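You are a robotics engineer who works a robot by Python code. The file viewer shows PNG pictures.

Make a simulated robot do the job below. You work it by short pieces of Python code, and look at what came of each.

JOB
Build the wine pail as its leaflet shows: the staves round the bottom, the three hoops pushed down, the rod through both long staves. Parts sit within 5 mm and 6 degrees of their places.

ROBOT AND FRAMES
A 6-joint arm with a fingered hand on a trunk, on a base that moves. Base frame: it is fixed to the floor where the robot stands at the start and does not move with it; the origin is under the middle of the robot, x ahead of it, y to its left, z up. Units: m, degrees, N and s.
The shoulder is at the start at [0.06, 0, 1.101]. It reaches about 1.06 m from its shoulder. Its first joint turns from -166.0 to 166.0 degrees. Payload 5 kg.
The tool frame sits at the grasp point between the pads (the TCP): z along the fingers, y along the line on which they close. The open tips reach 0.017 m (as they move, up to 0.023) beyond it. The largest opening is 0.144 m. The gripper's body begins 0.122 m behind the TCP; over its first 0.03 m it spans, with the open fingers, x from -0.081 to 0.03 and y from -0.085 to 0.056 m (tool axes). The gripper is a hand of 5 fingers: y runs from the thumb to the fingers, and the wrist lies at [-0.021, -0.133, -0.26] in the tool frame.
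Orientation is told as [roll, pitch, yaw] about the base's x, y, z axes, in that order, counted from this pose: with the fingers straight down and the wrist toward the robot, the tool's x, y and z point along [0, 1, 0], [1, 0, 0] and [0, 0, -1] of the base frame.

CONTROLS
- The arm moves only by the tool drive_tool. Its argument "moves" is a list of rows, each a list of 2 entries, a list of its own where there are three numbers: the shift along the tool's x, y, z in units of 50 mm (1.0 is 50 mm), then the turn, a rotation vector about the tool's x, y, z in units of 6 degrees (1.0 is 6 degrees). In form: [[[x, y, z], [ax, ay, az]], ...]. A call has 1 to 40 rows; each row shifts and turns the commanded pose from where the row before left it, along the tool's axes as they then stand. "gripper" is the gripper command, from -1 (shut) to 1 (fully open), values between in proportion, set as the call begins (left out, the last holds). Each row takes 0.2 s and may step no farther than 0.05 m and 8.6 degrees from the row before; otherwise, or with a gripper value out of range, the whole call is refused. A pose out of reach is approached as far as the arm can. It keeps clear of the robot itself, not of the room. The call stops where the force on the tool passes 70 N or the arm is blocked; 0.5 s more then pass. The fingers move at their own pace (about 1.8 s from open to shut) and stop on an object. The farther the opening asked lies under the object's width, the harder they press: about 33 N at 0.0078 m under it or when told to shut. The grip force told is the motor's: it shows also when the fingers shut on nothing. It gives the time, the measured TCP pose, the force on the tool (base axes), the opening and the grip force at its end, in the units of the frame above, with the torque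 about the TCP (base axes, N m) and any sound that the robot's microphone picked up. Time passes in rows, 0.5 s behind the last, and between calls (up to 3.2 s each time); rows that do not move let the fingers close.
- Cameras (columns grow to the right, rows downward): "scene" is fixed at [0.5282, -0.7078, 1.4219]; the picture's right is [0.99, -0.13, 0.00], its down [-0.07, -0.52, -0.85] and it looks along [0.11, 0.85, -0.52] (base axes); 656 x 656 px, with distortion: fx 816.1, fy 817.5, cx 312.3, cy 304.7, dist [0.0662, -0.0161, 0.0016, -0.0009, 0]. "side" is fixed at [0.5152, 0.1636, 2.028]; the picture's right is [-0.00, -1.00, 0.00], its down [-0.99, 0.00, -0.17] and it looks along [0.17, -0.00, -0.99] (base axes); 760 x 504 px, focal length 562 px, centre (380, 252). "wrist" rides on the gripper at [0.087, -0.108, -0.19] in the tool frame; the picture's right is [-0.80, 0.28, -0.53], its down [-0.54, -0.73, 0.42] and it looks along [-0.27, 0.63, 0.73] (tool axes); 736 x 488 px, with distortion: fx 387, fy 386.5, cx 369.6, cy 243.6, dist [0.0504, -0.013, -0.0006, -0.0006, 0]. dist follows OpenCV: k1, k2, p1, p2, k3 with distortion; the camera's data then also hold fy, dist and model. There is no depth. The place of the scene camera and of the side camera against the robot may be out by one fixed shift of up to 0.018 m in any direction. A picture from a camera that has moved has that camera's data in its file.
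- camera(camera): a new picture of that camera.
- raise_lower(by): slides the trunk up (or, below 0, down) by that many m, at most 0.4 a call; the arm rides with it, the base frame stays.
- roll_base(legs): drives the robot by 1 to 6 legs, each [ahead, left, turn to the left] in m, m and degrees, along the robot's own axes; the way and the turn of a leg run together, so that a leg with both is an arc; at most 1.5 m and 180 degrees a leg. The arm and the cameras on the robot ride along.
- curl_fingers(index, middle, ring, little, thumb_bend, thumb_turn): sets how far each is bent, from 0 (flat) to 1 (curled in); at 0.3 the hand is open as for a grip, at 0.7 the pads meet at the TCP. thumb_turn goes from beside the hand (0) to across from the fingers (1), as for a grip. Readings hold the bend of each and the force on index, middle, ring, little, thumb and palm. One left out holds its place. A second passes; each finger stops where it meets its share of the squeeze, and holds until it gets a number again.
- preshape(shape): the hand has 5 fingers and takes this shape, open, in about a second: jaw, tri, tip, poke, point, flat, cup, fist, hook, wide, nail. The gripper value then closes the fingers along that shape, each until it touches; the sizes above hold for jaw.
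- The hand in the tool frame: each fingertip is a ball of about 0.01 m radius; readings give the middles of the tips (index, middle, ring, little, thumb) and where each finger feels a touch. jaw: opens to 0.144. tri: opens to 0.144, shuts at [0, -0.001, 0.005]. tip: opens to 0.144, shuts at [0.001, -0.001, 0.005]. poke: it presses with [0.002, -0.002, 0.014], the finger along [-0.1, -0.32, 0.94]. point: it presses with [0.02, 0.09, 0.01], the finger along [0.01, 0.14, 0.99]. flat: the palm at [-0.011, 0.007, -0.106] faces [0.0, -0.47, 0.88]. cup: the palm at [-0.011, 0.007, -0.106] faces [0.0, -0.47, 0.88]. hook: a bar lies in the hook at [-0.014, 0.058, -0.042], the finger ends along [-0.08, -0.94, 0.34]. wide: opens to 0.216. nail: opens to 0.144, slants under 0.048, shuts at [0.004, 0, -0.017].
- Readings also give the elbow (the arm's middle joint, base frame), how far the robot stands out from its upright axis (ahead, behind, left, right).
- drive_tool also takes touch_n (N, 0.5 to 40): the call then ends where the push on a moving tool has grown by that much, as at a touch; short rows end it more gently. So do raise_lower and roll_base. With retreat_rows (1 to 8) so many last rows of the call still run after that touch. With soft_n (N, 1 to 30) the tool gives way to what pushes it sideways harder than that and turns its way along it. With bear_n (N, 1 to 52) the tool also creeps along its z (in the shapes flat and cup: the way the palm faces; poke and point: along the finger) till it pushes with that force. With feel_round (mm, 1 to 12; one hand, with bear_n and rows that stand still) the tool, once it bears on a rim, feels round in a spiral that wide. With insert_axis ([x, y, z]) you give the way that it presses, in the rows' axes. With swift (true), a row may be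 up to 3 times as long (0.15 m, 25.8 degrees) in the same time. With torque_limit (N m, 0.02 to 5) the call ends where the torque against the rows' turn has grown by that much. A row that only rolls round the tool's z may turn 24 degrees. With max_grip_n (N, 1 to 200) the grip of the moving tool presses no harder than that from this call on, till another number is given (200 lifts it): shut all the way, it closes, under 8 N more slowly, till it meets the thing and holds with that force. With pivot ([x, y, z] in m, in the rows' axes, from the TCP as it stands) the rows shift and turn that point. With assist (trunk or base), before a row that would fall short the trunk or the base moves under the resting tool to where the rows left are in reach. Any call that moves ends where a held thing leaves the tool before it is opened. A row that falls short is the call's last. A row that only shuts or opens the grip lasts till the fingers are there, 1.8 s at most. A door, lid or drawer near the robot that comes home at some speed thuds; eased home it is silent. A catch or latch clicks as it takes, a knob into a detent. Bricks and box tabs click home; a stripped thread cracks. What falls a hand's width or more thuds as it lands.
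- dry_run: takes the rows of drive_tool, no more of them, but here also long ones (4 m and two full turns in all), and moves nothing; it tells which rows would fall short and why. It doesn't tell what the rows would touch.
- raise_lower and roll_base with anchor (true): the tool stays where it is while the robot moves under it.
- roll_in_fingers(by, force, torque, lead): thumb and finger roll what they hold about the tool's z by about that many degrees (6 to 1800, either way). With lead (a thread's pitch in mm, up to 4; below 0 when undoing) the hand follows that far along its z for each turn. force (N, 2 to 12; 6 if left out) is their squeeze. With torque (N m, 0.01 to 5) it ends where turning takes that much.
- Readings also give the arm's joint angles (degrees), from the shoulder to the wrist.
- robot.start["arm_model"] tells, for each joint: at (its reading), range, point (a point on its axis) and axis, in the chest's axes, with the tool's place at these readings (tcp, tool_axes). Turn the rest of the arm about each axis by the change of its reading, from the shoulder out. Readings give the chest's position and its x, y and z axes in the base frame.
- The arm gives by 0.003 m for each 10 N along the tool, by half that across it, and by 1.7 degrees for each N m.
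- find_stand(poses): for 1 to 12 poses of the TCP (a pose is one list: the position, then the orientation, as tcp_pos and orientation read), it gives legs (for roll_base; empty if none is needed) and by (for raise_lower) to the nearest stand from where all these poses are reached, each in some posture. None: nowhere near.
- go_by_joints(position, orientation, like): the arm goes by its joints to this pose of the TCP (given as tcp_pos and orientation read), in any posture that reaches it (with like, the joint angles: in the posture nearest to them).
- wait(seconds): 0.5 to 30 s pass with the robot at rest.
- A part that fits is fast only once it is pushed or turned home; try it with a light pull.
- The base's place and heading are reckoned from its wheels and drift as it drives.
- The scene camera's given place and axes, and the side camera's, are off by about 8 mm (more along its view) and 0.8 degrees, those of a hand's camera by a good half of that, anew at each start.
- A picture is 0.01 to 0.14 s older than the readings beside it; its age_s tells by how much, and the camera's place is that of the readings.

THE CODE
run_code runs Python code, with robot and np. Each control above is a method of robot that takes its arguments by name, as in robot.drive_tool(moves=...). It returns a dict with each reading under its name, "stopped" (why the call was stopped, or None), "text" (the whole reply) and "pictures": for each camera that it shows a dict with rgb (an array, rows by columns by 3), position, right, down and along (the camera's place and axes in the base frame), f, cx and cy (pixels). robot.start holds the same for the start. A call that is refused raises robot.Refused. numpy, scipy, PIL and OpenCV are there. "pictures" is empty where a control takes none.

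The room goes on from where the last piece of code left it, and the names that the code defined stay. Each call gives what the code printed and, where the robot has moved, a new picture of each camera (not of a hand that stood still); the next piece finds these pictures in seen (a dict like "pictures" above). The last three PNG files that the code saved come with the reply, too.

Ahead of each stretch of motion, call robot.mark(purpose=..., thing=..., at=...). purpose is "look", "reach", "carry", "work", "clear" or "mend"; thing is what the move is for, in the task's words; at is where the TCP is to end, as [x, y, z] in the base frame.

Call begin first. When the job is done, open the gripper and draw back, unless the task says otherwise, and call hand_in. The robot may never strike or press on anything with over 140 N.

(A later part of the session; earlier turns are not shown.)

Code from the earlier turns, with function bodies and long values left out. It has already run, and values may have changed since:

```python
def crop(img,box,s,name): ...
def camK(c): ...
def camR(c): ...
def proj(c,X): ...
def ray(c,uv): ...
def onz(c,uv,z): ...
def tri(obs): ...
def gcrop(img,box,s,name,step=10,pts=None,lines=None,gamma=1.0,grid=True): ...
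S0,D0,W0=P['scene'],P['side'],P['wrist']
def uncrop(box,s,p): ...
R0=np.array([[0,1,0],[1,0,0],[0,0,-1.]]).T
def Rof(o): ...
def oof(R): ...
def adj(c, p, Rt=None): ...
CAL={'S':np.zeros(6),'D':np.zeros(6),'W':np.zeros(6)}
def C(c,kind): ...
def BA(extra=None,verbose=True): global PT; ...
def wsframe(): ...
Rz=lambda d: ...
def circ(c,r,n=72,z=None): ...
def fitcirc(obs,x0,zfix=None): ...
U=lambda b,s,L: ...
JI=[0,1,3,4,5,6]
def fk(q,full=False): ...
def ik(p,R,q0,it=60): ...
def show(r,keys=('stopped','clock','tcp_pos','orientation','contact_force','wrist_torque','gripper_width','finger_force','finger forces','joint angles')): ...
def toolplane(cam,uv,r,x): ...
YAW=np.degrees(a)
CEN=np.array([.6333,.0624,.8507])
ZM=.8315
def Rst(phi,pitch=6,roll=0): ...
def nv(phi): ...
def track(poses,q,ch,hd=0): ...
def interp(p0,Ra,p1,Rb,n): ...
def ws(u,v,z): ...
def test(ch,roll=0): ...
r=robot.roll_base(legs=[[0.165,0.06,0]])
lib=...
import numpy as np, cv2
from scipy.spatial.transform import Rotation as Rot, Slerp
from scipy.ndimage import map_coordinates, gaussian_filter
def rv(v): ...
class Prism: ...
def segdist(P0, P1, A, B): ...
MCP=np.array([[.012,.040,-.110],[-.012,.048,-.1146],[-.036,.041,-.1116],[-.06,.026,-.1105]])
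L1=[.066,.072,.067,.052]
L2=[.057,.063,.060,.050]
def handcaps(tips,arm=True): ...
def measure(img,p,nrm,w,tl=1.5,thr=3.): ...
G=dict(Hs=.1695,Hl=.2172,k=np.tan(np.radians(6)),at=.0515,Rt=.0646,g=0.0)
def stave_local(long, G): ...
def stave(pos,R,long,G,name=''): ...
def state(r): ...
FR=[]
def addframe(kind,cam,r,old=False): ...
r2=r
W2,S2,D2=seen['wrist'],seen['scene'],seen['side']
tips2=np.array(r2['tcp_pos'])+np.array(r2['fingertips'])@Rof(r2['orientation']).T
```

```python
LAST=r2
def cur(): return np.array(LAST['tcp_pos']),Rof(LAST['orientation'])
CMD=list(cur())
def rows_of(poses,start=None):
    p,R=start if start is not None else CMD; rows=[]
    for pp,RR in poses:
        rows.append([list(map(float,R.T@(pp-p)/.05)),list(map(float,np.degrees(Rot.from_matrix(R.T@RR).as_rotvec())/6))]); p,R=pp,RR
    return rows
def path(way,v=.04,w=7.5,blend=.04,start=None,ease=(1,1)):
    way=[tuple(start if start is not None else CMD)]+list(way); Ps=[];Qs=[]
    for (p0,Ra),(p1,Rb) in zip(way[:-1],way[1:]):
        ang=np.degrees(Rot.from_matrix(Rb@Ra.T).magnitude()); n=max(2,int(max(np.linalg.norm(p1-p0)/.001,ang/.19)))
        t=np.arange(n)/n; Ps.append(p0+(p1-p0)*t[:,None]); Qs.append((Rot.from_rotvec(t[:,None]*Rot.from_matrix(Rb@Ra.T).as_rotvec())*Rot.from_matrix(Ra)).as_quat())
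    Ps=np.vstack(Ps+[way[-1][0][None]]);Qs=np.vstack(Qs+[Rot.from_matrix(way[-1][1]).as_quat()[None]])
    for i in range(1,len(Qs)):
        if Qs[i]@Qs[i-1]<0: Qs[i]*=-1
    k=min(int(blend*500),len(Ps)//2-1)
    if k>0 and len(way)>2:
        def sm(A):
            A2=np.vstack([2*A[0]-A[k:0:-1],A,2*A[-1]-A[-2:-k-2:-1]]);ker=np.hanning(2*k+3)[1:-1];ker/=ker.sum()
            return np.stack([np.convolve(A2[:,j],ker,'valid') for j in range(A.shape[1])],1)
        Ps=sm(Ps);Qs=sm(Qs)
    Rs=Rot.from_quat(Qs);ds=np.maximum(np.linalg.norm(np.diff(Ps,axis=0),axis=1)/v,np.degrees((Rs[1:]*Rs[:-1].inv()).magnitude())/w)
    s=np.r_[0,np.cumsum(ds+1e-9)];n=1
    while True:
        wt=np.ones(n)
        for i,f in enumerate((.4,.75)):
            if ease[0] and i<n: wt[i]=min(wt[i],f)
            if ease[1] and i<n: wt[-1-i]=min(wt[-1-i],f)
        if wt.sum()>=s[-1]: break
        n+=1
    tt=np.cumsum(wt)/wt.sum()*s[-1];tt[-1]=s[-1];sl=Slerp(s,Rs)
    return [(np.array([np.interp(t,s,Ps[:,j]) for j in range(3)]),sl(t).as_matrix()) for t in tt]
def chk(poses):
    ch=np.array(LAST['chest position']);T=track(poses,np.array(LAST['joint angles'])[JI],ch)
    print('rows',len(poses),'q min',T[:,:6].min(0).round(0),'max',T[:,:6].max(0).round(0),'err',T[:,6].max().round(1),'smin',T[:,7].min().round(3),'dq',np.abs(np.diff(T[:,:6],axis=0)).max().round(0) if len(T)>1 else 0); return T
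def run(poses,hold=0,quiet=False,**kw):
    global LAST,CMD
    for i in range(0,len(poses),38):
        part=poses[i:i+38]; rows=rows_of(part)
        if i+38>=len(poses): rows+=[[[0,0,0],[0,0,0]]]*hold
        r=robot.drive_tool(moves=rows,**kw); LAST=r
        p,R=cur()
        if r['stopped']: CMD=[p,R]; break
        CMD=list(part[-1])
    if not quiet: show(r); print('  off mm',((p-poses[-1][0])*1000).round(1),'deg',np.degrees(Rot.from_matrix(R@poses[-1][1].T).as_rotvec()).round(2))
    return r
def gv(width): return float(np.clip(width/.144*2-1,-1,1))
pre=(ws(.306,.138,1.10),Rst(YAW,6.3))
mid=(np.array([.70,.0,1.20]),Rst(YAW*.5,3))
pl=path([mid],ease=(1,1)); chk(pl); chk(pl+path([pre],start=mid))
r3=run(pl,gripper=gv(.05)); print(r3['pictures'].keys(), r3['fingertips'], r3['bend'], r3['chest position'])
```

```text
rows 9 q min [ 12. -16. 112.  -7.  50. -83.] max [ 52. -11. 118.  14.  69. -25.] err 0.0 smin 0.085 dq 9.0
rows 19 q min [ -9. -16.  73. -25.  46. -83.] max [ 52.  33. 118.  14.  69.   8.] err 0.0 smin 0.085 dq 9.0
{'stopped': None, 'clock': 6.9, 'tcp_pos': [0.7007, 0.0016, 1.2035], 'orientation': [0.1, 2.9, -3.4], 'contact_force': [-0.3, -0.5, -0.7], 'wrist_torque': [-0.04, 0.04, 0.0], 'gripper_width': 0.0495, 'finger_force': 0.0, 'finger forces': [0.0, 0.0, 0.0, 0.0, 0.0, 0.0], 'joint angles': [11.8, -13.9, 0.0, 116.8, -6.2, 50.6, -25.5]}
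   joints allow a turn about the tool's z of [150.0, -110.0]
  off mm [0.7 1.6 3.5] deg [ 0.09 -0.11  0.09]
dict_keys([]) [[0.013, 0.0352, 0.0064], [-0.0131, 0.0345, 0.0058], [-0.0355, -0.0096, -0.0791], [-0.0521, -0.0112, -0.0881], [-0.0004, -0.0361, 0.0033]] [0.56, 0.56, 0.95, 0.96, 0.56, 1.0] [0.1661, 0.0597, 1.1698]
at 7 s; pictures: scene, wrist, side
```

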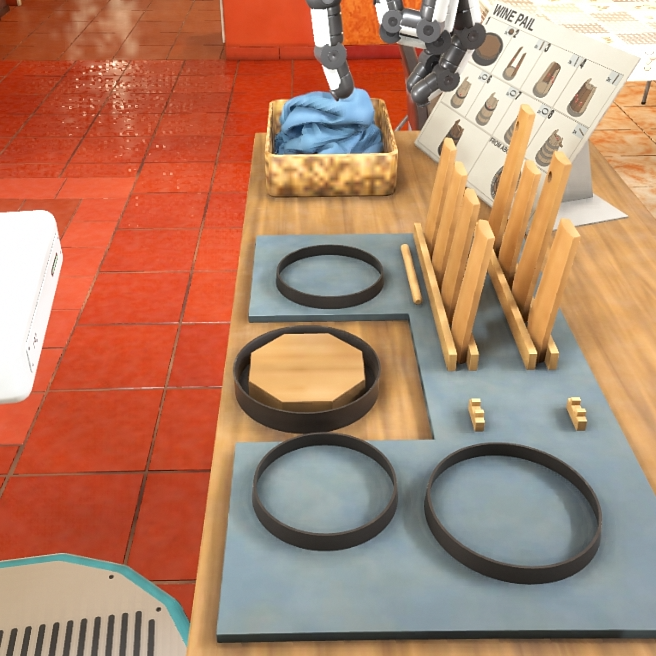

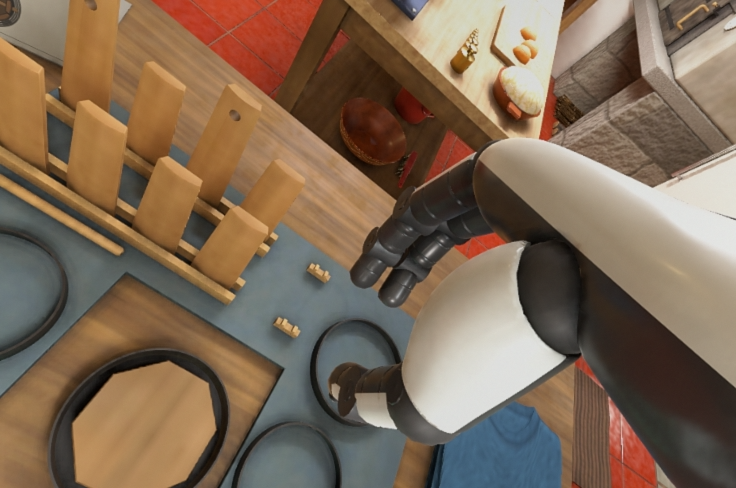

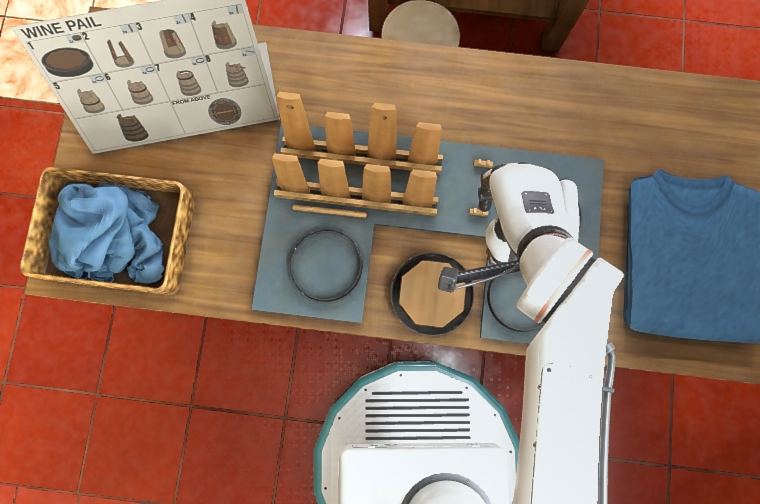

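```python
W3,S3,D3=seen['wrist'],seen['scene'],seen['side']
Rw=Rof(r3['orientation']); print((W3['position']-r3['tcp_pos'])@Rw, (W2['position']-r2['tcp_pos'])@Rof(r2['orientation']))
PR={} # name -> [value, prior mean, sigma]
def par(n,v,s,mu=None): PR[n]=[np.atleast_1d(np.array(v,float)),np.atleast_1d(np.array(v if mu is None else mu,float)),np.ones(np.size(v))*s]
for k in 'SD': par('cal'+k,CAL[k],np.r_[[.011]*3,[.01]*3],np.zeros(6))
par('calW',CAL['W'],np.r_[[.003]*3,[.006]*3],np.zeros(6)); par('drift',[0,0,0],np.array([.004,.004,.004]))
par('ws',[CEN[0],CEN[1],YAW,ZM],np.array([.02,.02,2,.02]))
par('mat',[-.077,.136,.339,.3708,.1388,-.1105,-.342,.009],.004)
par('oct',[0,.067,.0192,0.0],np.array([2,.003,.003,.002]))
par('rail',[.1692,.2635,.0093,.0255,.025,.009,.353],.003)
par('G',[.1695,.2172,G['k'],.0515,.0646,0.0],np.array([.003,.003,.01,.003,.003,.001]))
RK={'F1':(.2108,.3132),'F2':(.2106,.2257),'F3':(.2109,.1388),'F4':(.2107,.0505),'B1':(.3065,.3136),'B2':(.3054,.2262),'B3':(.3065,.1383),'B4':(.3052,.0508)}
LONG={'B1','B3'}
def Rs_(yaw,pitch,roll): return Rot.from_euler('ZYX',[yaw,pitch,roll],degrees=True).as_matrix()
for k,(u,v) in RK.items(): par(k,[u,v,.1697,0,.4,0],np.array([.003,.003,.002,1,1,.3]))
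def vals(): return {k:v[0] for k,v in PR.items()}
def Gof(V): return dict(zip(('Hs','Hl','k','at','Rt','g'),V['G']))
def wsT(V): w=V['ws']; return np.array([w[0],w[1],w[3]]),Rz(w[2])
def spose(V,k,f=None):
    o,R=wsT(V);x=V[k]
    if k.endswith('h'): # in hand
        return f['st']['p']+f['st']['R']@x[:3], f['st']['R']@R0.T@Rs_(*x[3:])
    return o+R@x[:3],R@Rs_(*x[3:])
def box(o,R,u0,u1,v0,v1,z0,z1,name,edges=True):
    b=np.array([[u0,v0],[u1,v0],[u1,v1],[u0,v1]]); return Prism(np.c_[b,[z0]*4]@R.T+o,np.c_[b,[z1]*4]@R.T+o,name,edges)
def objs(V,f):
    o,R=wsT(V);O={};m_=V['mat'];Gg=Gof(V)
    O['matL']=box(o,R,m_[0],m_[1],m_[4],m_[3],-m_[7],0,'matL');O['matR']=box(o,R,m_[0],m_[1],m_[6],m_[5],-m_[7],0,'matR');O['matB']=box(o,R,m_[1],m_[2],m_[6],m_[3],-m_[7],0,'matB')
    oc=V['oct'];t=np.radians(oc[0]+22.5+45*np.arange(8));e=np.c_[np.cos(t),np.sin(t)]/np.cos(np.pi/8)
    O['oct']=Prism(np.c_[e*(oc[1]+oc[3]),[oc[2]-.022]*8]@R.T+o,np.c_[e*oc[1],[oc[2]]*8]@R.T+o,'oct')
    ra=V['rail']
    for i,u in enumerate((ra[0],ra[0]+ra[3],ra[1],ra[1]+ra[3])): O['rail%d'%i]=box(o,R,u,u+ra[2],ra[5],ra[6],0,ra[4],'rail')
    for k in f['staves']:
        p,Rr=spose(V,k,f);O[k]=stave(p,Rr,k[:2] in LONG,Gg,k)
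    return O
def camof(V,f):
    c=adj(f['cam'],V['cal'+f['kind']],'w' if f['kind']=='W' else None)
    if f.get('n') in V: c=adj(c,V[f['n']],'w')
    if f['old'] and f['kind']=='W':
        d=V['drift'];R=rv([0,0,d[2]]);c['position']=R@c['position']+[d[0],d[1],0];c['right'],c['down'],c['along']=camR(c)@R.T
    return c
WMASK=np.zeros((488,736),np.uint8);cv2.fillPoly(WMASK,[np.array([(470,150),(500,132),(560,140),(736,210),(736,488),(680,488),(578,365),(440,450),(390,420),(390,360),(410,300),(450,260),(480,240)])],1)
def samples(V,f,w,only=None,step=6):
    c=camof(V,f);O=objs(V,f);o=c['position'];S=[];H,Wd=f['img'].shape[:2]
    caps=[(f['st']['p']+f['st']['R']@A,f['st']['p']+f['st']['R']@B,r_,nm) for A,B,r_,nm in handcaps(f['st']['tips'],f['kind']!='W')]
    if 'elbow' in f and f['kind']!='W': caps.append((f['st']['p']+f['st']['R']@np.array([-.021,-.133,-.26]),f['elbow'],.075,'arm'))
    for k,ob in O.items():
        if only and k not in only: continue
        for i,j,sil in ob.vis(o):
            n=ob.n
            if k.startswith('mat'):
                if i<n: continue
                if k!='matB' and (i,j)==(5,6): continue
            if k=='oct' and i<n: continue
            A,B=ob.V[i],ob.V[j]
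            if min((A-o)@c['along'],(B-o)@c['along'])<.03: continue
            L=np.linalg.norm(np.diff(proj(c,[A,B]),axis=0))
            if L<3 or L>3000: continue
            mm=max(1,int(L/(step*(2 if k.startswith(('mat','rail')) else 1))));t=(np.arange(mm)+.5)/mm
            X=A+(B-A)*t[:,None];ok=np.ones(mm,bool)
            if k=='matB' and (i,j)==(7,4):
                vv=(X-wsT(V)[0])@wsT(V)[1][:,1];ok&=(vv<V['mat'][4]-.004)&(vv>V['mat'][5]+.004)
            Y=(X-o)@camR(c).T; ok&=np.hypot(Y[:,0],Y[:,1])/Y[:,2]<1.2
            p=proj(c,X);tg=proj(c,X+(B-A)*1e-3)-p;tg/=np.linalg.norm(tg,axis=1)[:,None]
            ok&=(p[:,0]>4)&(p[:,0]<Wd-5)&(p[:,1]>4)&(p[:,1]<H-5)
            if not ok.any(): continue
            for k2,o2 in O.items():
                if k2!=k and not k2.startswith('mat'): ok&=~o2.hides(o,X)
            if not k.startswith(('mat','rail','oct')): # inside the pan
                Z=(X-wsT(V)[0]);ok&=~((np.hypot(Z[:,0],Z[:,1])<.09)&(Z[:,2]<.024))
            for A2,B2,r_,nm in caps: ok&=segdist(o,X,A2,B2)>r_+(.002 if f['kind']=='W' else .005)
            if f['kind']=='W': pi=np.clip(p.round().astype(int),0,[735,487]);ok&=WMASK[pi[:,1],pi[:,0]]==0
            for q in np.where(ok)[0]: S.append((k,i,j,t[q],p[q],np.array([-tg[q,1],tg[q,0]])))
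    if not S: return None
    p=np.array([s[4] for s in S]);nr=np.array([s[5] for s in S]);off,g=measure(f['img'],p,nr,w);ok=g>0
    S=[s for s,b in zip(S,ok) if b]
    return dict(k=np.array([s[0] for s in S]),i=np.array([s[1] for s in S]),j=np.array([s[2] for s in S]),t=np.array([s[3] for s in S]),q=(p+nr*off[:,None])[ok],n=nr[ok],w=np.clip(g[ok]/15,.3,1))
def fres(V,f,s):
    O=objs(V,f);X=np.zeros((len(s['t']),3))
    for k in set(s['k']):
        b=s['k']==k;Vv=O[k].V;X[b]=Vv[s['i'][b]]+(Vv[s['j'][b]]-Vv[s['i'][b]])*s['t'][b][:,None]
    return ((proj(camof(V,f),X)-s['q'])*s['n']).sum(1)
KN2=[]
def fit(frames,free,ws_=(5,3,2),only=None,sig=.8,kn=False,verbose=True,nit=3):
    for w in ws_:
        V=vals();SS=[(f,samples(V,f,w,only)) for f in frames];SS=[(f,s) for f,s in SS if s is not None and len(s['t'])]
        def unpack(x):
            V=vals();i=0
            for k in free: n=len(PR[k][0]);V[k]=x[i:i+n];i+=n
            return V
        def rs(x):
            V=unpack(x);r=[fres(V,f,s) for f,s in SS]
            e=[(V[k]-PR[k][1])/PR[k][2] for k in free]
            if kn: e+=[(proj(camof(V,f),f['st']['p']+f['st']['R']@f['st']['tips'][i])[0]-uv)/sg for f,i,uv,sg in KN2]
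            return np.concatenate(r),np.concatenate(e)
        x=np.concatenate([PR[k][0] for k in free]);sc=np.concatenate([PR[k][2] for k in free]);wt=np.concatenate([s['w'] for f,s in SS])
        r0,e0=rs(x);J=[]
        for i in range(len(x)):
            d=np.zeros(len(x));d[i]=sc[i]*1e-3;a_,b_=rs(x+d);J.append(np.r_[a_-r0,b_-e0]/1e-3)
        J=np.array(J).T;y=np.zeros(len(x));nr=len(r0);re=np.r_[r0,e0]
        for it in range(25):
            rr=(re+J@y)[:nr];c_=max(w*.25,.45)*(1 if it>5 else 2);Wt=np.r_[wt/sig**2/(1+(rr/c_)**2),np.ones(len(e0))]
            Hh=J.T@(J*Wt[:,None]);y=-np.linalg.solve(Hh,J.T@(Wt*re))
        V=unpack(x+y*sc)
        for k in free: PR[k][0]=V[k]
    sdv=np.sqrt(np.diag(np.linalg.inv(Hh)))*sc;i=0
    if verbose:
        print([(f['kind'],len(s['t']),np.median(np.abs(fres(V,f,s))).round(2)) for f,s in SS])
        for k in free: n=len(PR[k][0]);print(k,PR[k][0],'+-',sdv[i:i+n]);i+=n
    for f,s in SS: f['s']=s
def overlay(f,box_,s,name,only=None,gamma=.8):
    V=vals();c=camof(V,f);L=[]
    for k,ob in objs(V,f).items():
        if only and k not in only: continue
        for i,j,sil in ob.vis(c['position']):
            X=ob.V[i]+(ob.V[j]-ob.V[i])*np.linspace(0,1,8)[:,None];Y=(X-c['position'])@camR(c).T
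            if Y[:,2].min()>.03 and (np.hypot(Y[:,0],Y[:,1])/Y[:,2]).max()<1.6: L.append(proj(c,X))
    gcrop(f['cam']['rgb'],box_,s,name,lines=L,grid=False,gamma=gamma)
def mk(kind,cam,r,staves,old=False):
    f=addframe(kind,cam,r,old);f['staves']=list(staves);f['elbow']=np.array(r['elbow'])
    if kind=='W':
        f['n']='n%d'%len(FR);par(f['n'],np.zeros(6),np.r_[[.0007]*3,[.0012]*3])
    FR.append(f);return f
ALL=list(RK)
fS0,fD0,fW0=mk('S',S0,robot.start,ALL),mk('D',D0,robot.start,ALL),mk('W',W0,robot.start,ALL,True)
fS2,fD2,fW2=mk('S',S2,r2,ALL),mk('D',D2,r2,ALL),mk('W',W2,r2,ALL)
fW3=mk('W',W3,r3,ALL); fS3=mk('S',S3,r3,ALL)
KN2+=[(fS2,4,(156.3,181),3),(fS2,1,(417.3,176),3),(fS2,3,(275,45),4),(fD2,0,(648.5,243.5),2),(fD2,4,(667,360),2),(fW0,0,(384.5,228.5),2),(fW0,1,(409.5,245.5),2),(fW0,2,(438,257.5),2)]
KN2=KN2[:5]+[(fW2,1,(409.5,242),2)][:0]
overlay(fW3,(0,0,420,488),3,'a.png'); overlay(fS0,(400,90,620,390),4,'b.png')
```

```text
[ 0.0863 -0.1085 -0.19  ] [ 0.0873 -0.109  -0.1924]
at 7 s; pictures: a.png, b.png
```

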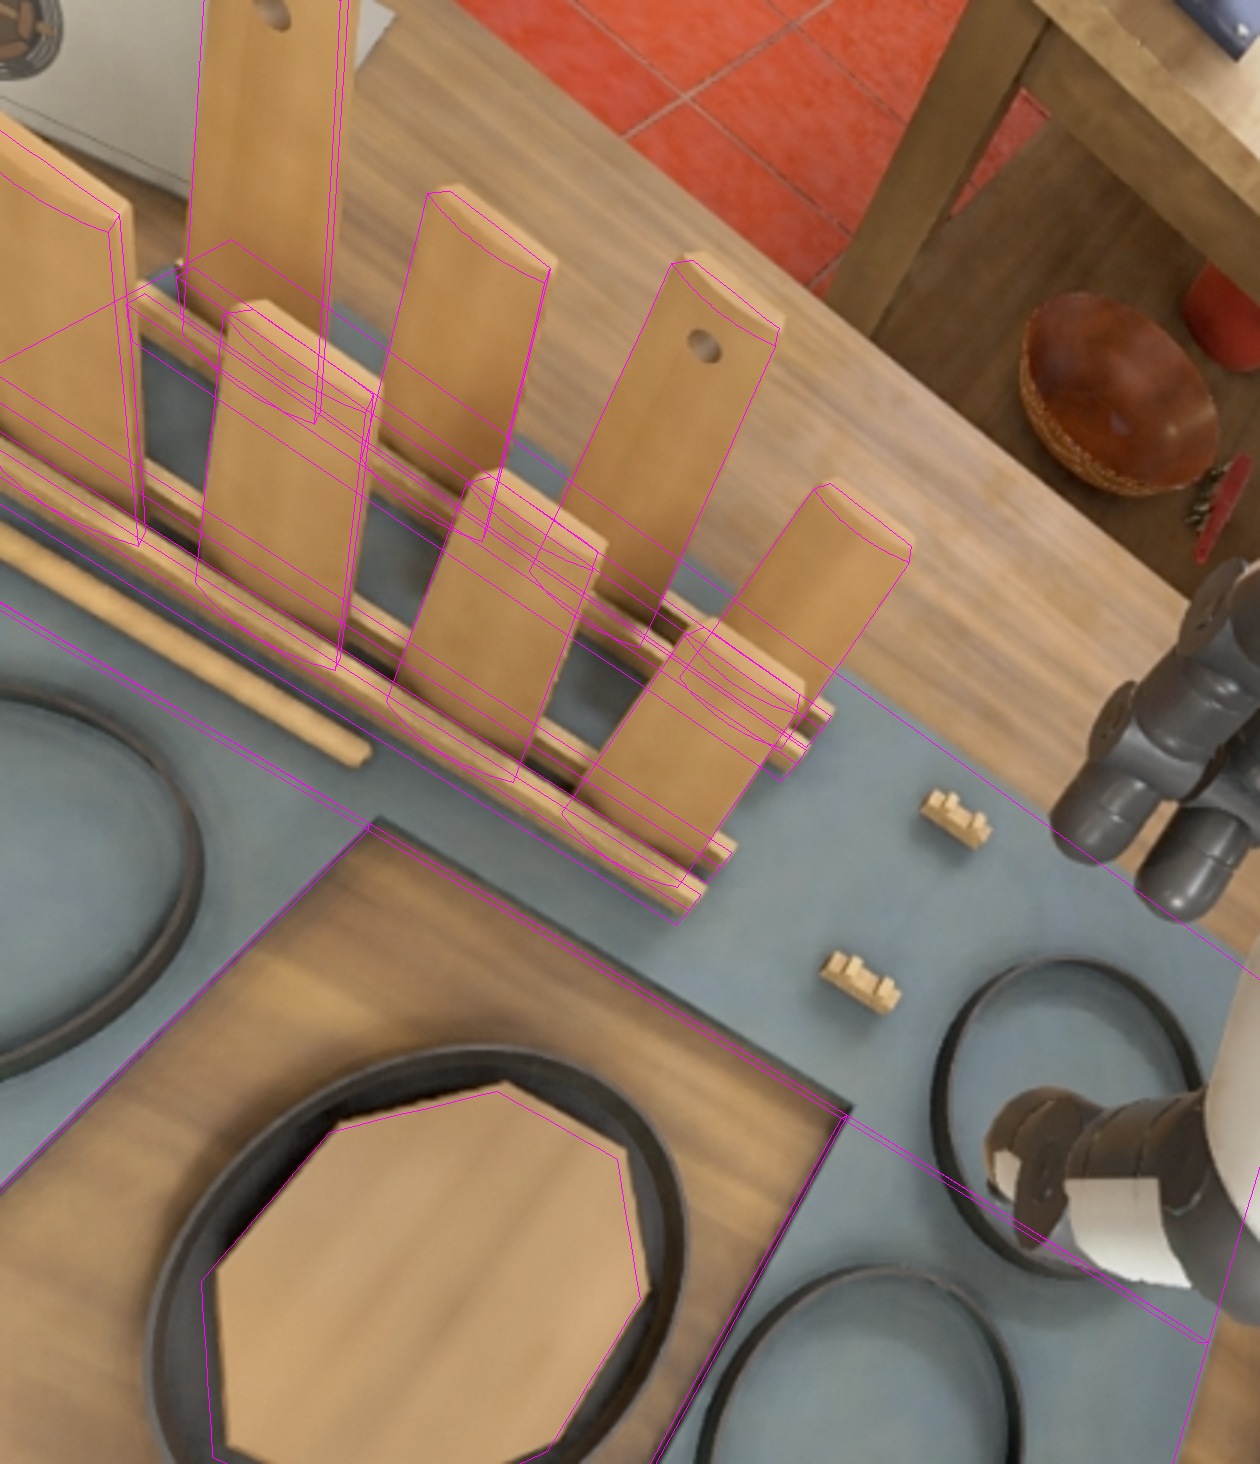

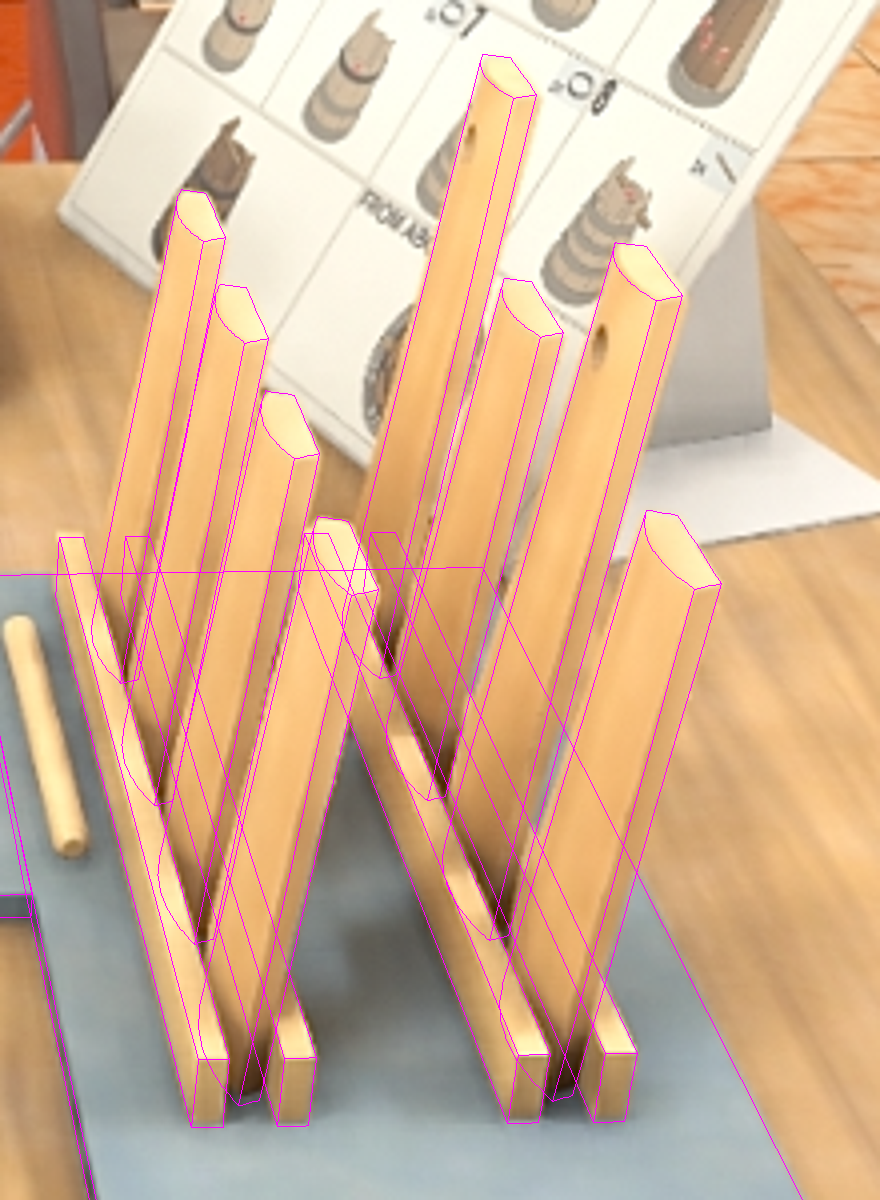

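```python
import time
rc=robot.camera(camera='wrist'); print([k for k in rc], rc.get('tcp_pos'), rc.get('orientation'), rc['pictures']['wrist']['position'], W3['position'])
for f in (fS2,fD2,fW2): f['st']['p']=W2['position']-f['st']['R']@np.array([.0866,-.1083,-.19])
t0=time.time()
fit([fW3],['n7'] if False else [fW3['n']],ws_=(6,),verbose=False) if False else None
frs=[fS0,fD0,fW0,fS2,fD2,fW2,fW3]
base=['calS','calD','calW','drift','ws']+[f['n'] for f in frs if 'n' in f]
fit(frs,base,ws_=(7,5,3),kn=True,verbose=False)
fit(frs,base+['mat','oct','rail','G']+ALL,ws_=(2.5,2),kn=True); print(time.time()-t0)
overlay(fW3,(0,0,420,488),3,'a.png')
```

```text
['stopped', 'text', 'taken', 'pictures'] None None [0.6072 0.0933 1.3989] [0.6072 0.0933 1.3989]
[('S', 774, np.float64(0.14)), ('D', 432, np.float64(0.14)), ('W', 219, np.float64(0.15)), ('S', 758, np.float64(0.15)), ('D', 432, np.float64(0.14)), ('W', 423, np.float64(0.18)), ('W', 590, np.float64(0.15))]
calS [ 0.0074 -0.0058  0.0044 -0.0128  0.0102 -0.0075] +- [0.0018 0.0018 0.0012 0.0007 0.0009 0.0031]
calD [ 0.0094  0.0027 -0.0126 -0.0001  0.0025 -0.0079] +- [0.0021 0.0022 0.0019 0.0015 0.0016 0.0031]
calW [-0.0001  0.0009 -0.0068  0.0001 -0.0092 -0.0048] +- [0.0015 0.0014 0.0012 0.0019 0.0017 0.0024]
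drift [-0.0002  0.0002 -0.0001] +- [0.0012 0.0015 0.0016]
ws [ 0.6344  0.0571 -7.4035  0.8341] +- [0.0013 0.0016 0.1754 0.0014]
n2 [ 0.0003 -0.0003 -0.0005 -0.0008 -0.0004 -0.0004] +- [0.0007 0.0007 0.0006 0.001  0.0011 0.0011]
n5 [-0.0006 -0.0008  0.0003 -0.0007  0.0005 -0.0005] +- [0.0006 0.0006 0.0006 0.0009 0.001  0.0009]
n6 [ 0.0002  0.0011 -0.0002  0.0016 -0.0004  0.0007] +- [0.0006 0.0006 0.0006 0.0009 0.001  0.0009]
mat [-0.0773  0.1366  0.3401  0.3719  0.1387 -0.1108 -0.3436  0.009 ] +- [0.0002 0.0003 0.0007 0.0008 0.0003 0.0003 0.0007 0.004 ]
oct [0.0587 0.0668 0.0189 0.    ] +- [0.2406 0.0001 0.0002 0.002 ]
rail [0.1692 0.2638 0.0096 0.0257 0.0238 0.0099 0.3575] +- [0.0003 0.0005 0.0001 0.0002 0.0003 0.0003 0.0009]
G [0.1678 0.215  0.1147 0.0541 0.0681 0.001 ] +- [0.0007 0.0014 0.0025 0.0013 0.0012 0.0005]
F1 [0.2117 0.3144 0.1691 0.4152 0.9658 0.1015] +- [0.0005 0.0007 0.0006 0.3682 0.2422 0.2089]
F2 [0.2117 0.2268 0.1691 0.4815 1.0288 0.0286] +- [0.0005 0.0006 0.0006 0.2996 0.2301 0.1936]
F3 [0.2117 0.1396 0.1691 0.5329 1.013  0.0337] +- [0.0005 0.0004 0.0005 0.2574 0.1962 0.1683]
F4 [0.2116 0.0521 0.1691 0.6512 0.9181 0.1221] +- [0.0005 0.0003 0.0005 0.2531 0.19   0.1586]
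B1 [0.3072 0.3146 0.1701 0.8778 1.2778 0.1067] +- [0.0006 0.0007 0.0012 0.2774 0.2009 0.1737]
B2 [0.3063 0.2269 0.1693 0.3104 1.0944 0.0497] +- [0.0006 0.0006 0.0005 0.2844 0.2222 0.204 ]
B3 [0.3074 0.1397 0.17   0.4484 1.3485 0.0926] +- [0.0006 0.0004 0.0012 0.2299 0.1763 0.1542]
B4 [0.306  0.0521 0.1693 0.4845 0.8162 0.1138] +- [0.0006 0.0003 0.0005 0.2306 0.2003 0.1688]
120.00909471511841
at 7 s; pictures: a.png
```

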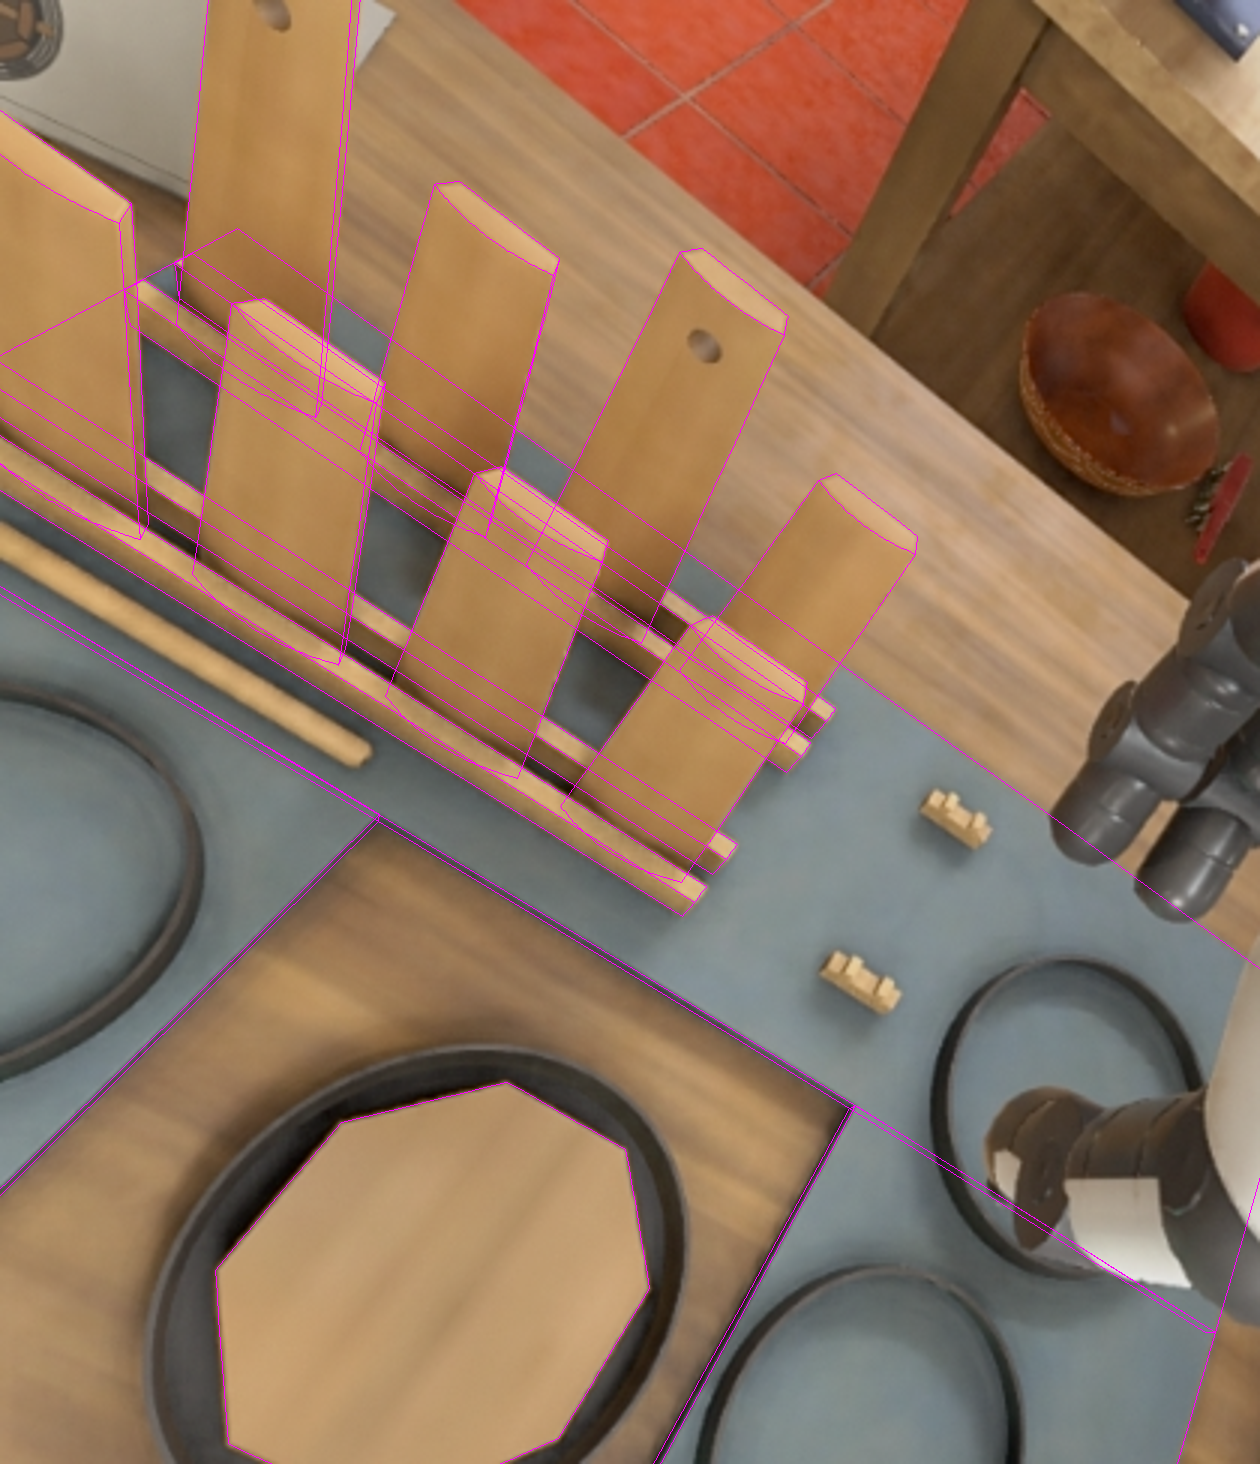

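```python
_cache={}
_stave0=stave;_box0=box
def _memo(fn):
    def g(*a):
        key=(fn.__name__,)+tuple(x.tobytes() if isinstance(x,np.ndarray) else (tuple(x.values()) if isinstance(x,dict) else x) for x in a)
        if key not in _cache:
            if len(_cache)>5000: _cache.clear()
            _cache[key]=fn(*a)
        return _cache[key]
    return g
stave=_memo(_stave0);box=_memo(_box0);stave_local=_memo(stave_local);Rz=_memo(Rz);Rs_=_memo(Rs_)
Ry=lambda d:Rot.from_euler('y',d,degrees=True).as_matrix();Rx=lambda d:Rot.from_euler('x',d,degrees=True).as_matrix()
def grasp(k,depth=.013,roll=0,back=0,lat=0):
    V=vals();Gg=Gof(V);p,R=spose(V,k);al=np.degrees(np.arctan(Gg['k']))
    h=(Gg['Hl']-Gg['Hs'] if k[:2] in LONG else 0)-depth
    c=p+R@np.array([Gg['k']*h-(Gg['Rt']-Gg['at'])/2,lat,h]);Rt=R@Ry(al)@Rx(roll)@R0
    return c-Rt@np.array([0,-.0005,.005])+R@Ry(al)@np.array([0,0,back]),Rt
def snap(staves,kinds='WSD'):
    out={}
    for k,n in (('W','wrist'),('S','scene'),('D','side')):
        if k in kinds: out[k]=mk(k,robot.camera(camera=n)['pictures'][n],LAST,staves)
    return out
CMD=list(cur())
g=grasp('B3',back=.04);print(g[0],oof(g[1]))
pl=path([(g[0]+[-.02,-.01,.03],g[1]),g]);chk(pl)
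run(pl)
f4=snap(ALL)
print((f4['W']['cam']['position']-LAST['tcp_pos'])@Rof(LAST['orientation']))
overlay(f4['W'],(0,0,480,488),3,'a.png')
```

```text
[0.9617 0.1554 1.0829] [ 0.0935  7.891  -6.9445]
rows 10 q min [ -8. -12.  70. -24.  47. -22.] max [ 10.  36. 115.  -8.  55.   5.] err 0.0 smin 0.085 dq 8.0
{'stopped': None, 'clock': 10.1, 'tcp_pos': [0.9616, 0.1536, 1.0809], 'orientation': [0.1, 7.9, -6.8], 'contact_force': [-0.3, 0.6, 0.6], 'wrist_torque': [0.04, 0.01, 0.01], 'gripper_width': 0.0495, 'finger_force': 0.1, 'finger forces': [0.0, 0.1, 0.0, 0.0, 0.1, 0.1], 'joint angles': [-7.5, 35.3, 0.0, 71.1, -23.6, 53.2, 5.3]}
   joints allow a turn about the tool's z of [60.0, -70.0]
  off mm [-0.1 -1.8 -2. ] deg [0.01 0.01 0.14]
[ 0.0878 -0.1081 -0.1889]
at 10 s; pictures: scene, wrist, side, a.png
```

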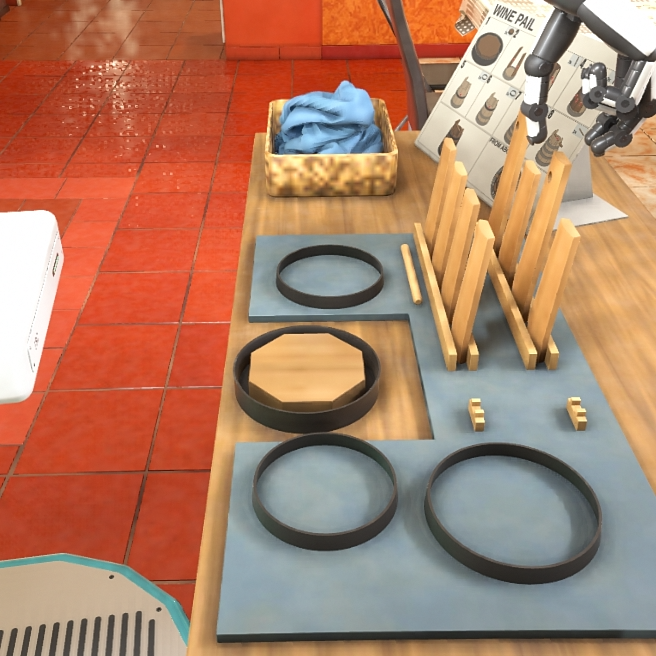

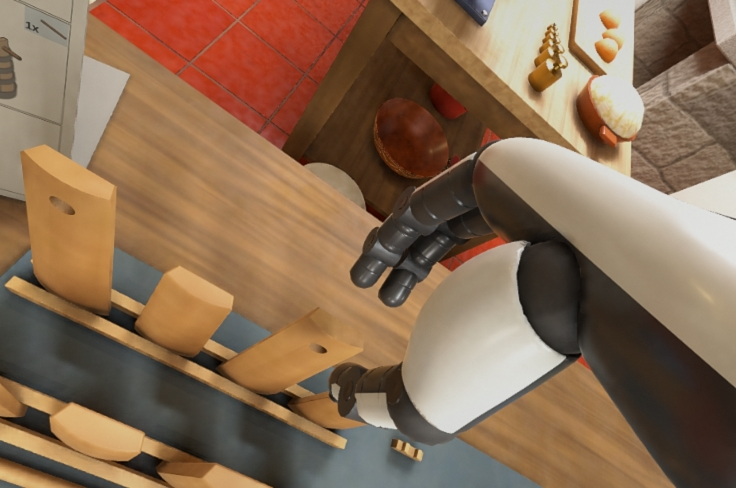

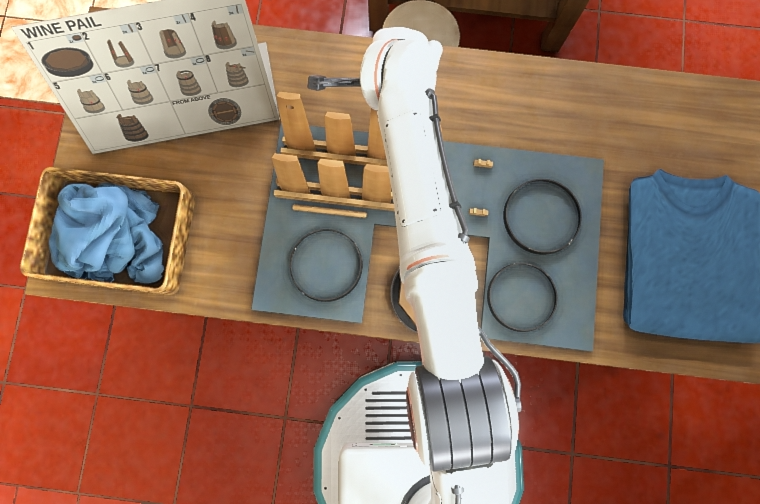

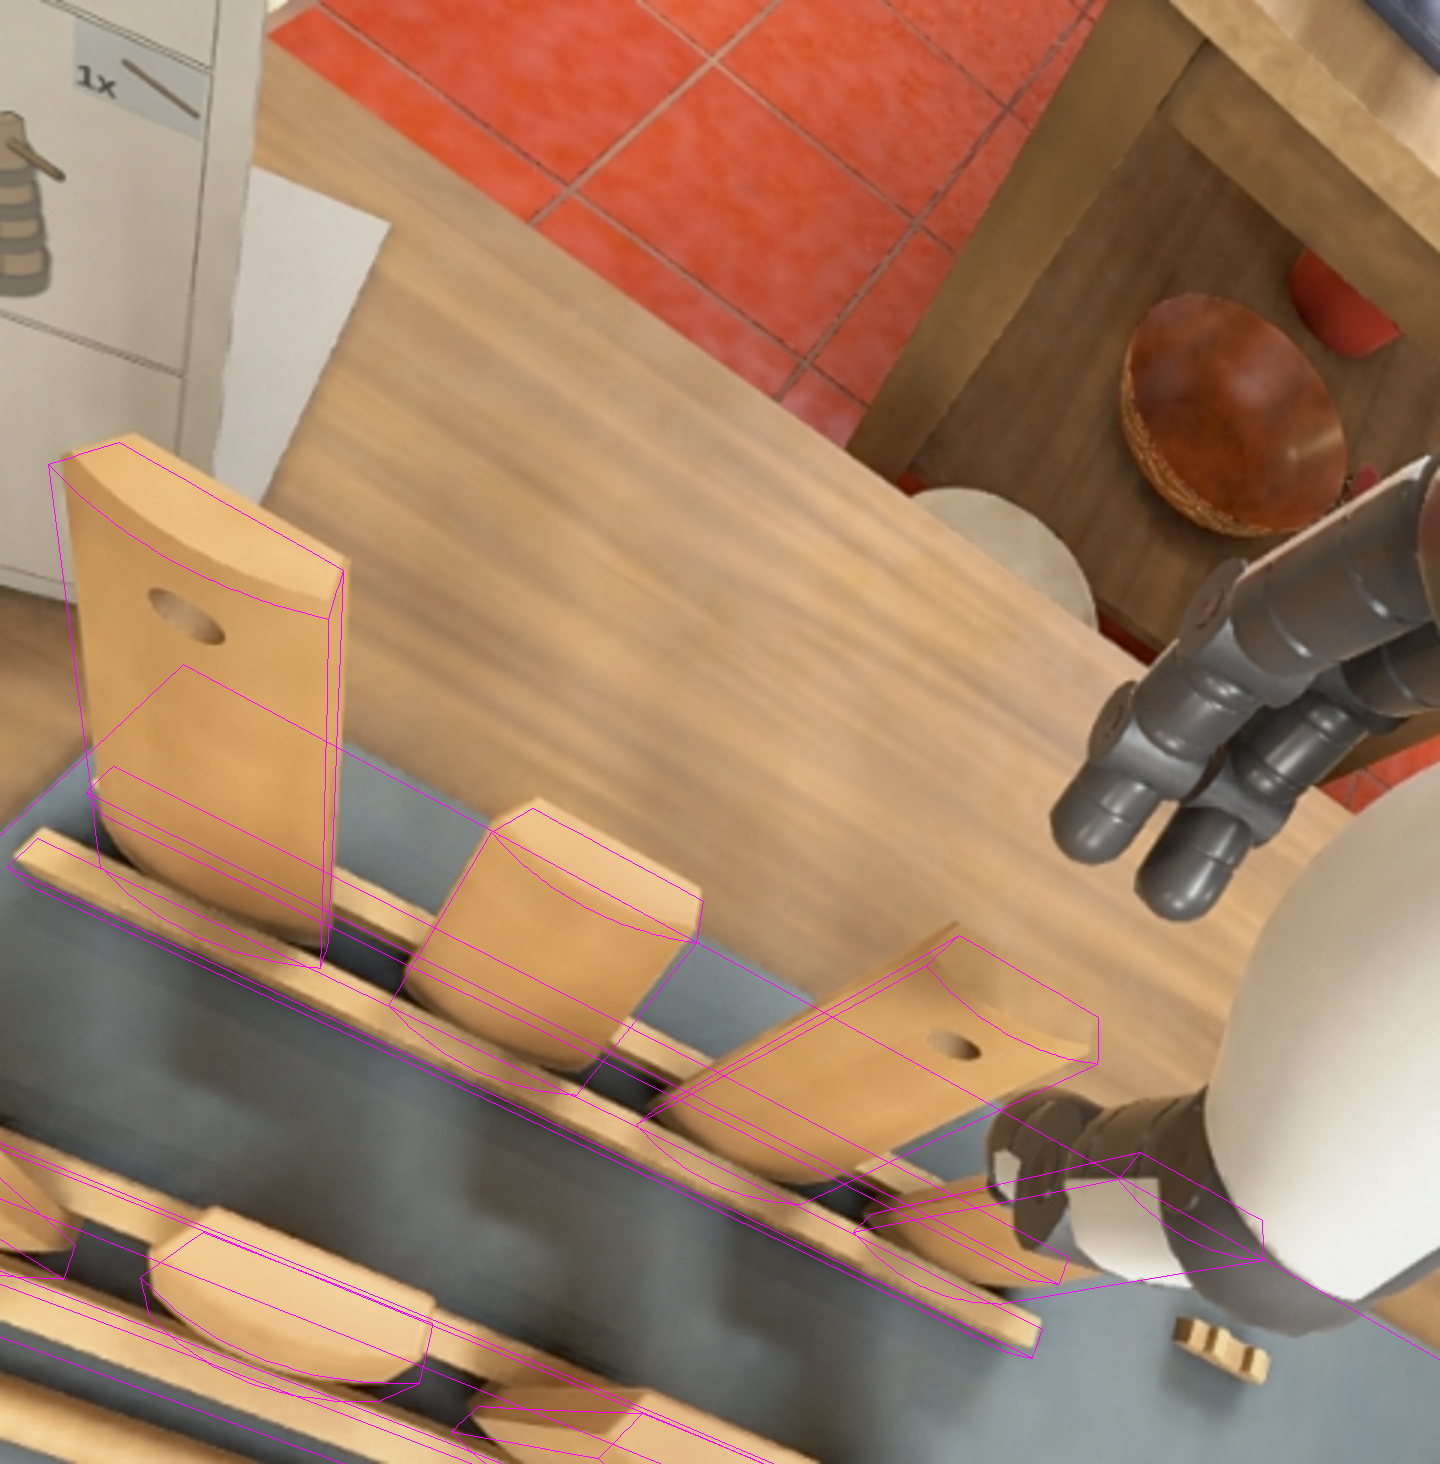

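```python
def align(f,only=None,ws_=(9,6,3,2)):
    n=f['n'];s=PR[n][2].copy();PR[n][2]=np.r_[[.004]*3,[.008]*3]
    fit([f],[n],ws_=ws_,only=only,verbose=False);PR[n][2]=s;print(n,PR[n][0],len(f['s']['t']),np.median(np.abs(fres(vals(),f,f['s']))).round(2))
t0=time.time()
align(f4['W'])
frs=[fS0,fD0,fW0,fS2,fD2,fW2,fW3,f4['W']]
base=['calS','calD','calW','drift','ws']+[f['n'] for f in frs if 'n' in f]
for f in frs:
    if 'n' in f: PR[f['n']][2]=np.r_[[.0008]*3,[.0012]*3]
fit(frs,base+['mat','oct','rail','G']+ALL,ws_=(2.5,2),kn=True); print(time.time()-t0)
overlay(f4['W'],(0,100,480,488),3,'a.png')
tp=lambda f:f['st']['p']+f['st']['tips']@f['st']['R'].T
gcrop(f4['S']['cam']['rgb'],(490,40,656,200),6,'b.png',pts=proj(camof(vals(),f4['S']),tp(f4['S'])),gamma=.7)
gcrop(f4['W']['cam']['rgb'],(310,230,430,430),6,'c.png',pts=proj(adj(f4['W']['cam'],PR['calW'][0],'w'),tp(f4['W'])),gamma=.7)
```

```text
n8 [ 0.0008  0.0039 -0.0038 -0.0031 -0.0017 -0.0011] 502 0.42
[('S', 774, np.float64(0.15)), ('D', 432, np.float64(0.14)), ('W', 219, np.float64(0.15)), ('S', 760, np.float64(0.16)), ('D', 432, np.float64(0.13)), ('W', 419, np.float64(0.17)), ('W', 592, np.float64(0.16)), ('W', 503, np.float64(0.28))]
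calS [ 0.0063 -0.0074  0.0049 -0.0131  0.0112 -0.01  ] +- [0.0014 0.0017 0.0012 0.0007 0.0009 0.002 ]
calD [ 0.0114  0.0046 -0.0104 -0.0009  0.0039 -0.0104] +- [0.0019 0.0021 0.0017 0.0014 0.0015 0.0021]
calW [-0.0003  0.0012 -0.0075  0.0014 -0.0106 -0.0064] +- [0.0015 0.0014 0.0012 0.0014 0.0013 0.0017]
drift [-0.0006  0.0006 -0.0003] +- [0.0013 0.0015 0.0015]
ws [ 0.6349  0.0575 -7.55    0.8325] +- [0.0011 0.0015 0.1164 0.0013]
n2 [ 0.0003 -0.0002 -0.0004 -0.0005 -0.0003 -0.0003] +- [0.0007 0.0008 0.0007 0.001  0.001  0.0011]
n5 [-0.0007 -0.001   0.0006 -0.0005  0.0005 -0.0006] +- [0.0006 0.0006 0.0006 0.0009 0.0009 0.0008]
n6 [-0.      0.0004  0.0004  0.0012 -0.0003  0.0004] +- [0.0005 0.0006 0.0005 0.0009 0.0009 0.0008]
n8 [ 0.0005  0.0009 -0.001  -0.     -0.0004  0.0002] +- [0.0007 0.0006 0.0006 0.0009 0.0009 0.0008]
mat [-0.0776  0.137   0.341   0.3728  0.1391 -0.1111 -0.3447  0.009 ] +- [0.0002 0.0003 0.0006 0.0007 0.0003 0.0003 0.0006 0.004 ]
oct [0.0497 0.067  0.0189 0.    ] +- [0.2422 0.0001 0.0002 0.002 ]
rail [0.1694 0.2643 0.0097 0.0258 0.0242 0.0097 0.3584] +- [0.0003 0.0004 0.0001 0.0001 0.0002 0.0002 0.0007]
G [0.1684 0.2153 0.1173 0.0548 0.0688 0.0013] +- [0.0006 0.0012 0.002  0.0012 0.0011 0.0005]
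F1 [0.2125 0.3157 0.1691 0.4867 0.8737 0.1446] +- [0.0004 0.0006 0.0006 0.35   0.2024 0.1909]
F2 [0.2128 0.2278 0.1688 0.1908 0.9735 0.0413] +- [0.0004 0.0004 0.0005 0.2454 0.1612 0.1475]
F3 [0.2126 0.1401 0.1692 0.3277 0.9075 0.0523] +- [0.0004 0.0003 0.0004 0.2017 0.1418 0.1411]
F4 [0.2124 0.0523 0.1693 0.6409 0.8327 0.1068] +- [0.0004 0.0003 0.0004 0.2447 0.1721 0.1565]
B1 [0.3083 0.3157 0.1704 0.8968 1.2053 0.1013] +- [0.0005 0.0005 0.0011 0.2203 0.1702 0.1262]
B2 [0.3074 0.2279 0.1692 0.2781 0.9791 0.0633] +- [0.0005 0.0004 0.0005 0.2631 0.1824 0.1484]
B3 [0.3086 0.1403 0.1705 0.2822 1.272  0.0468] +- [0.0005 0.0003 0.0011 0.2002 0.1323 0.107 ]
B4 [0.3071 0.0523 0.1695 0.4552 0.7261 0.0955] +- [0.0005 0.0003 0.0004 0.2049 0.1681 0.1579]
67.49739241600037
at 10 s; pictures: a.png, b.png, c.png
```

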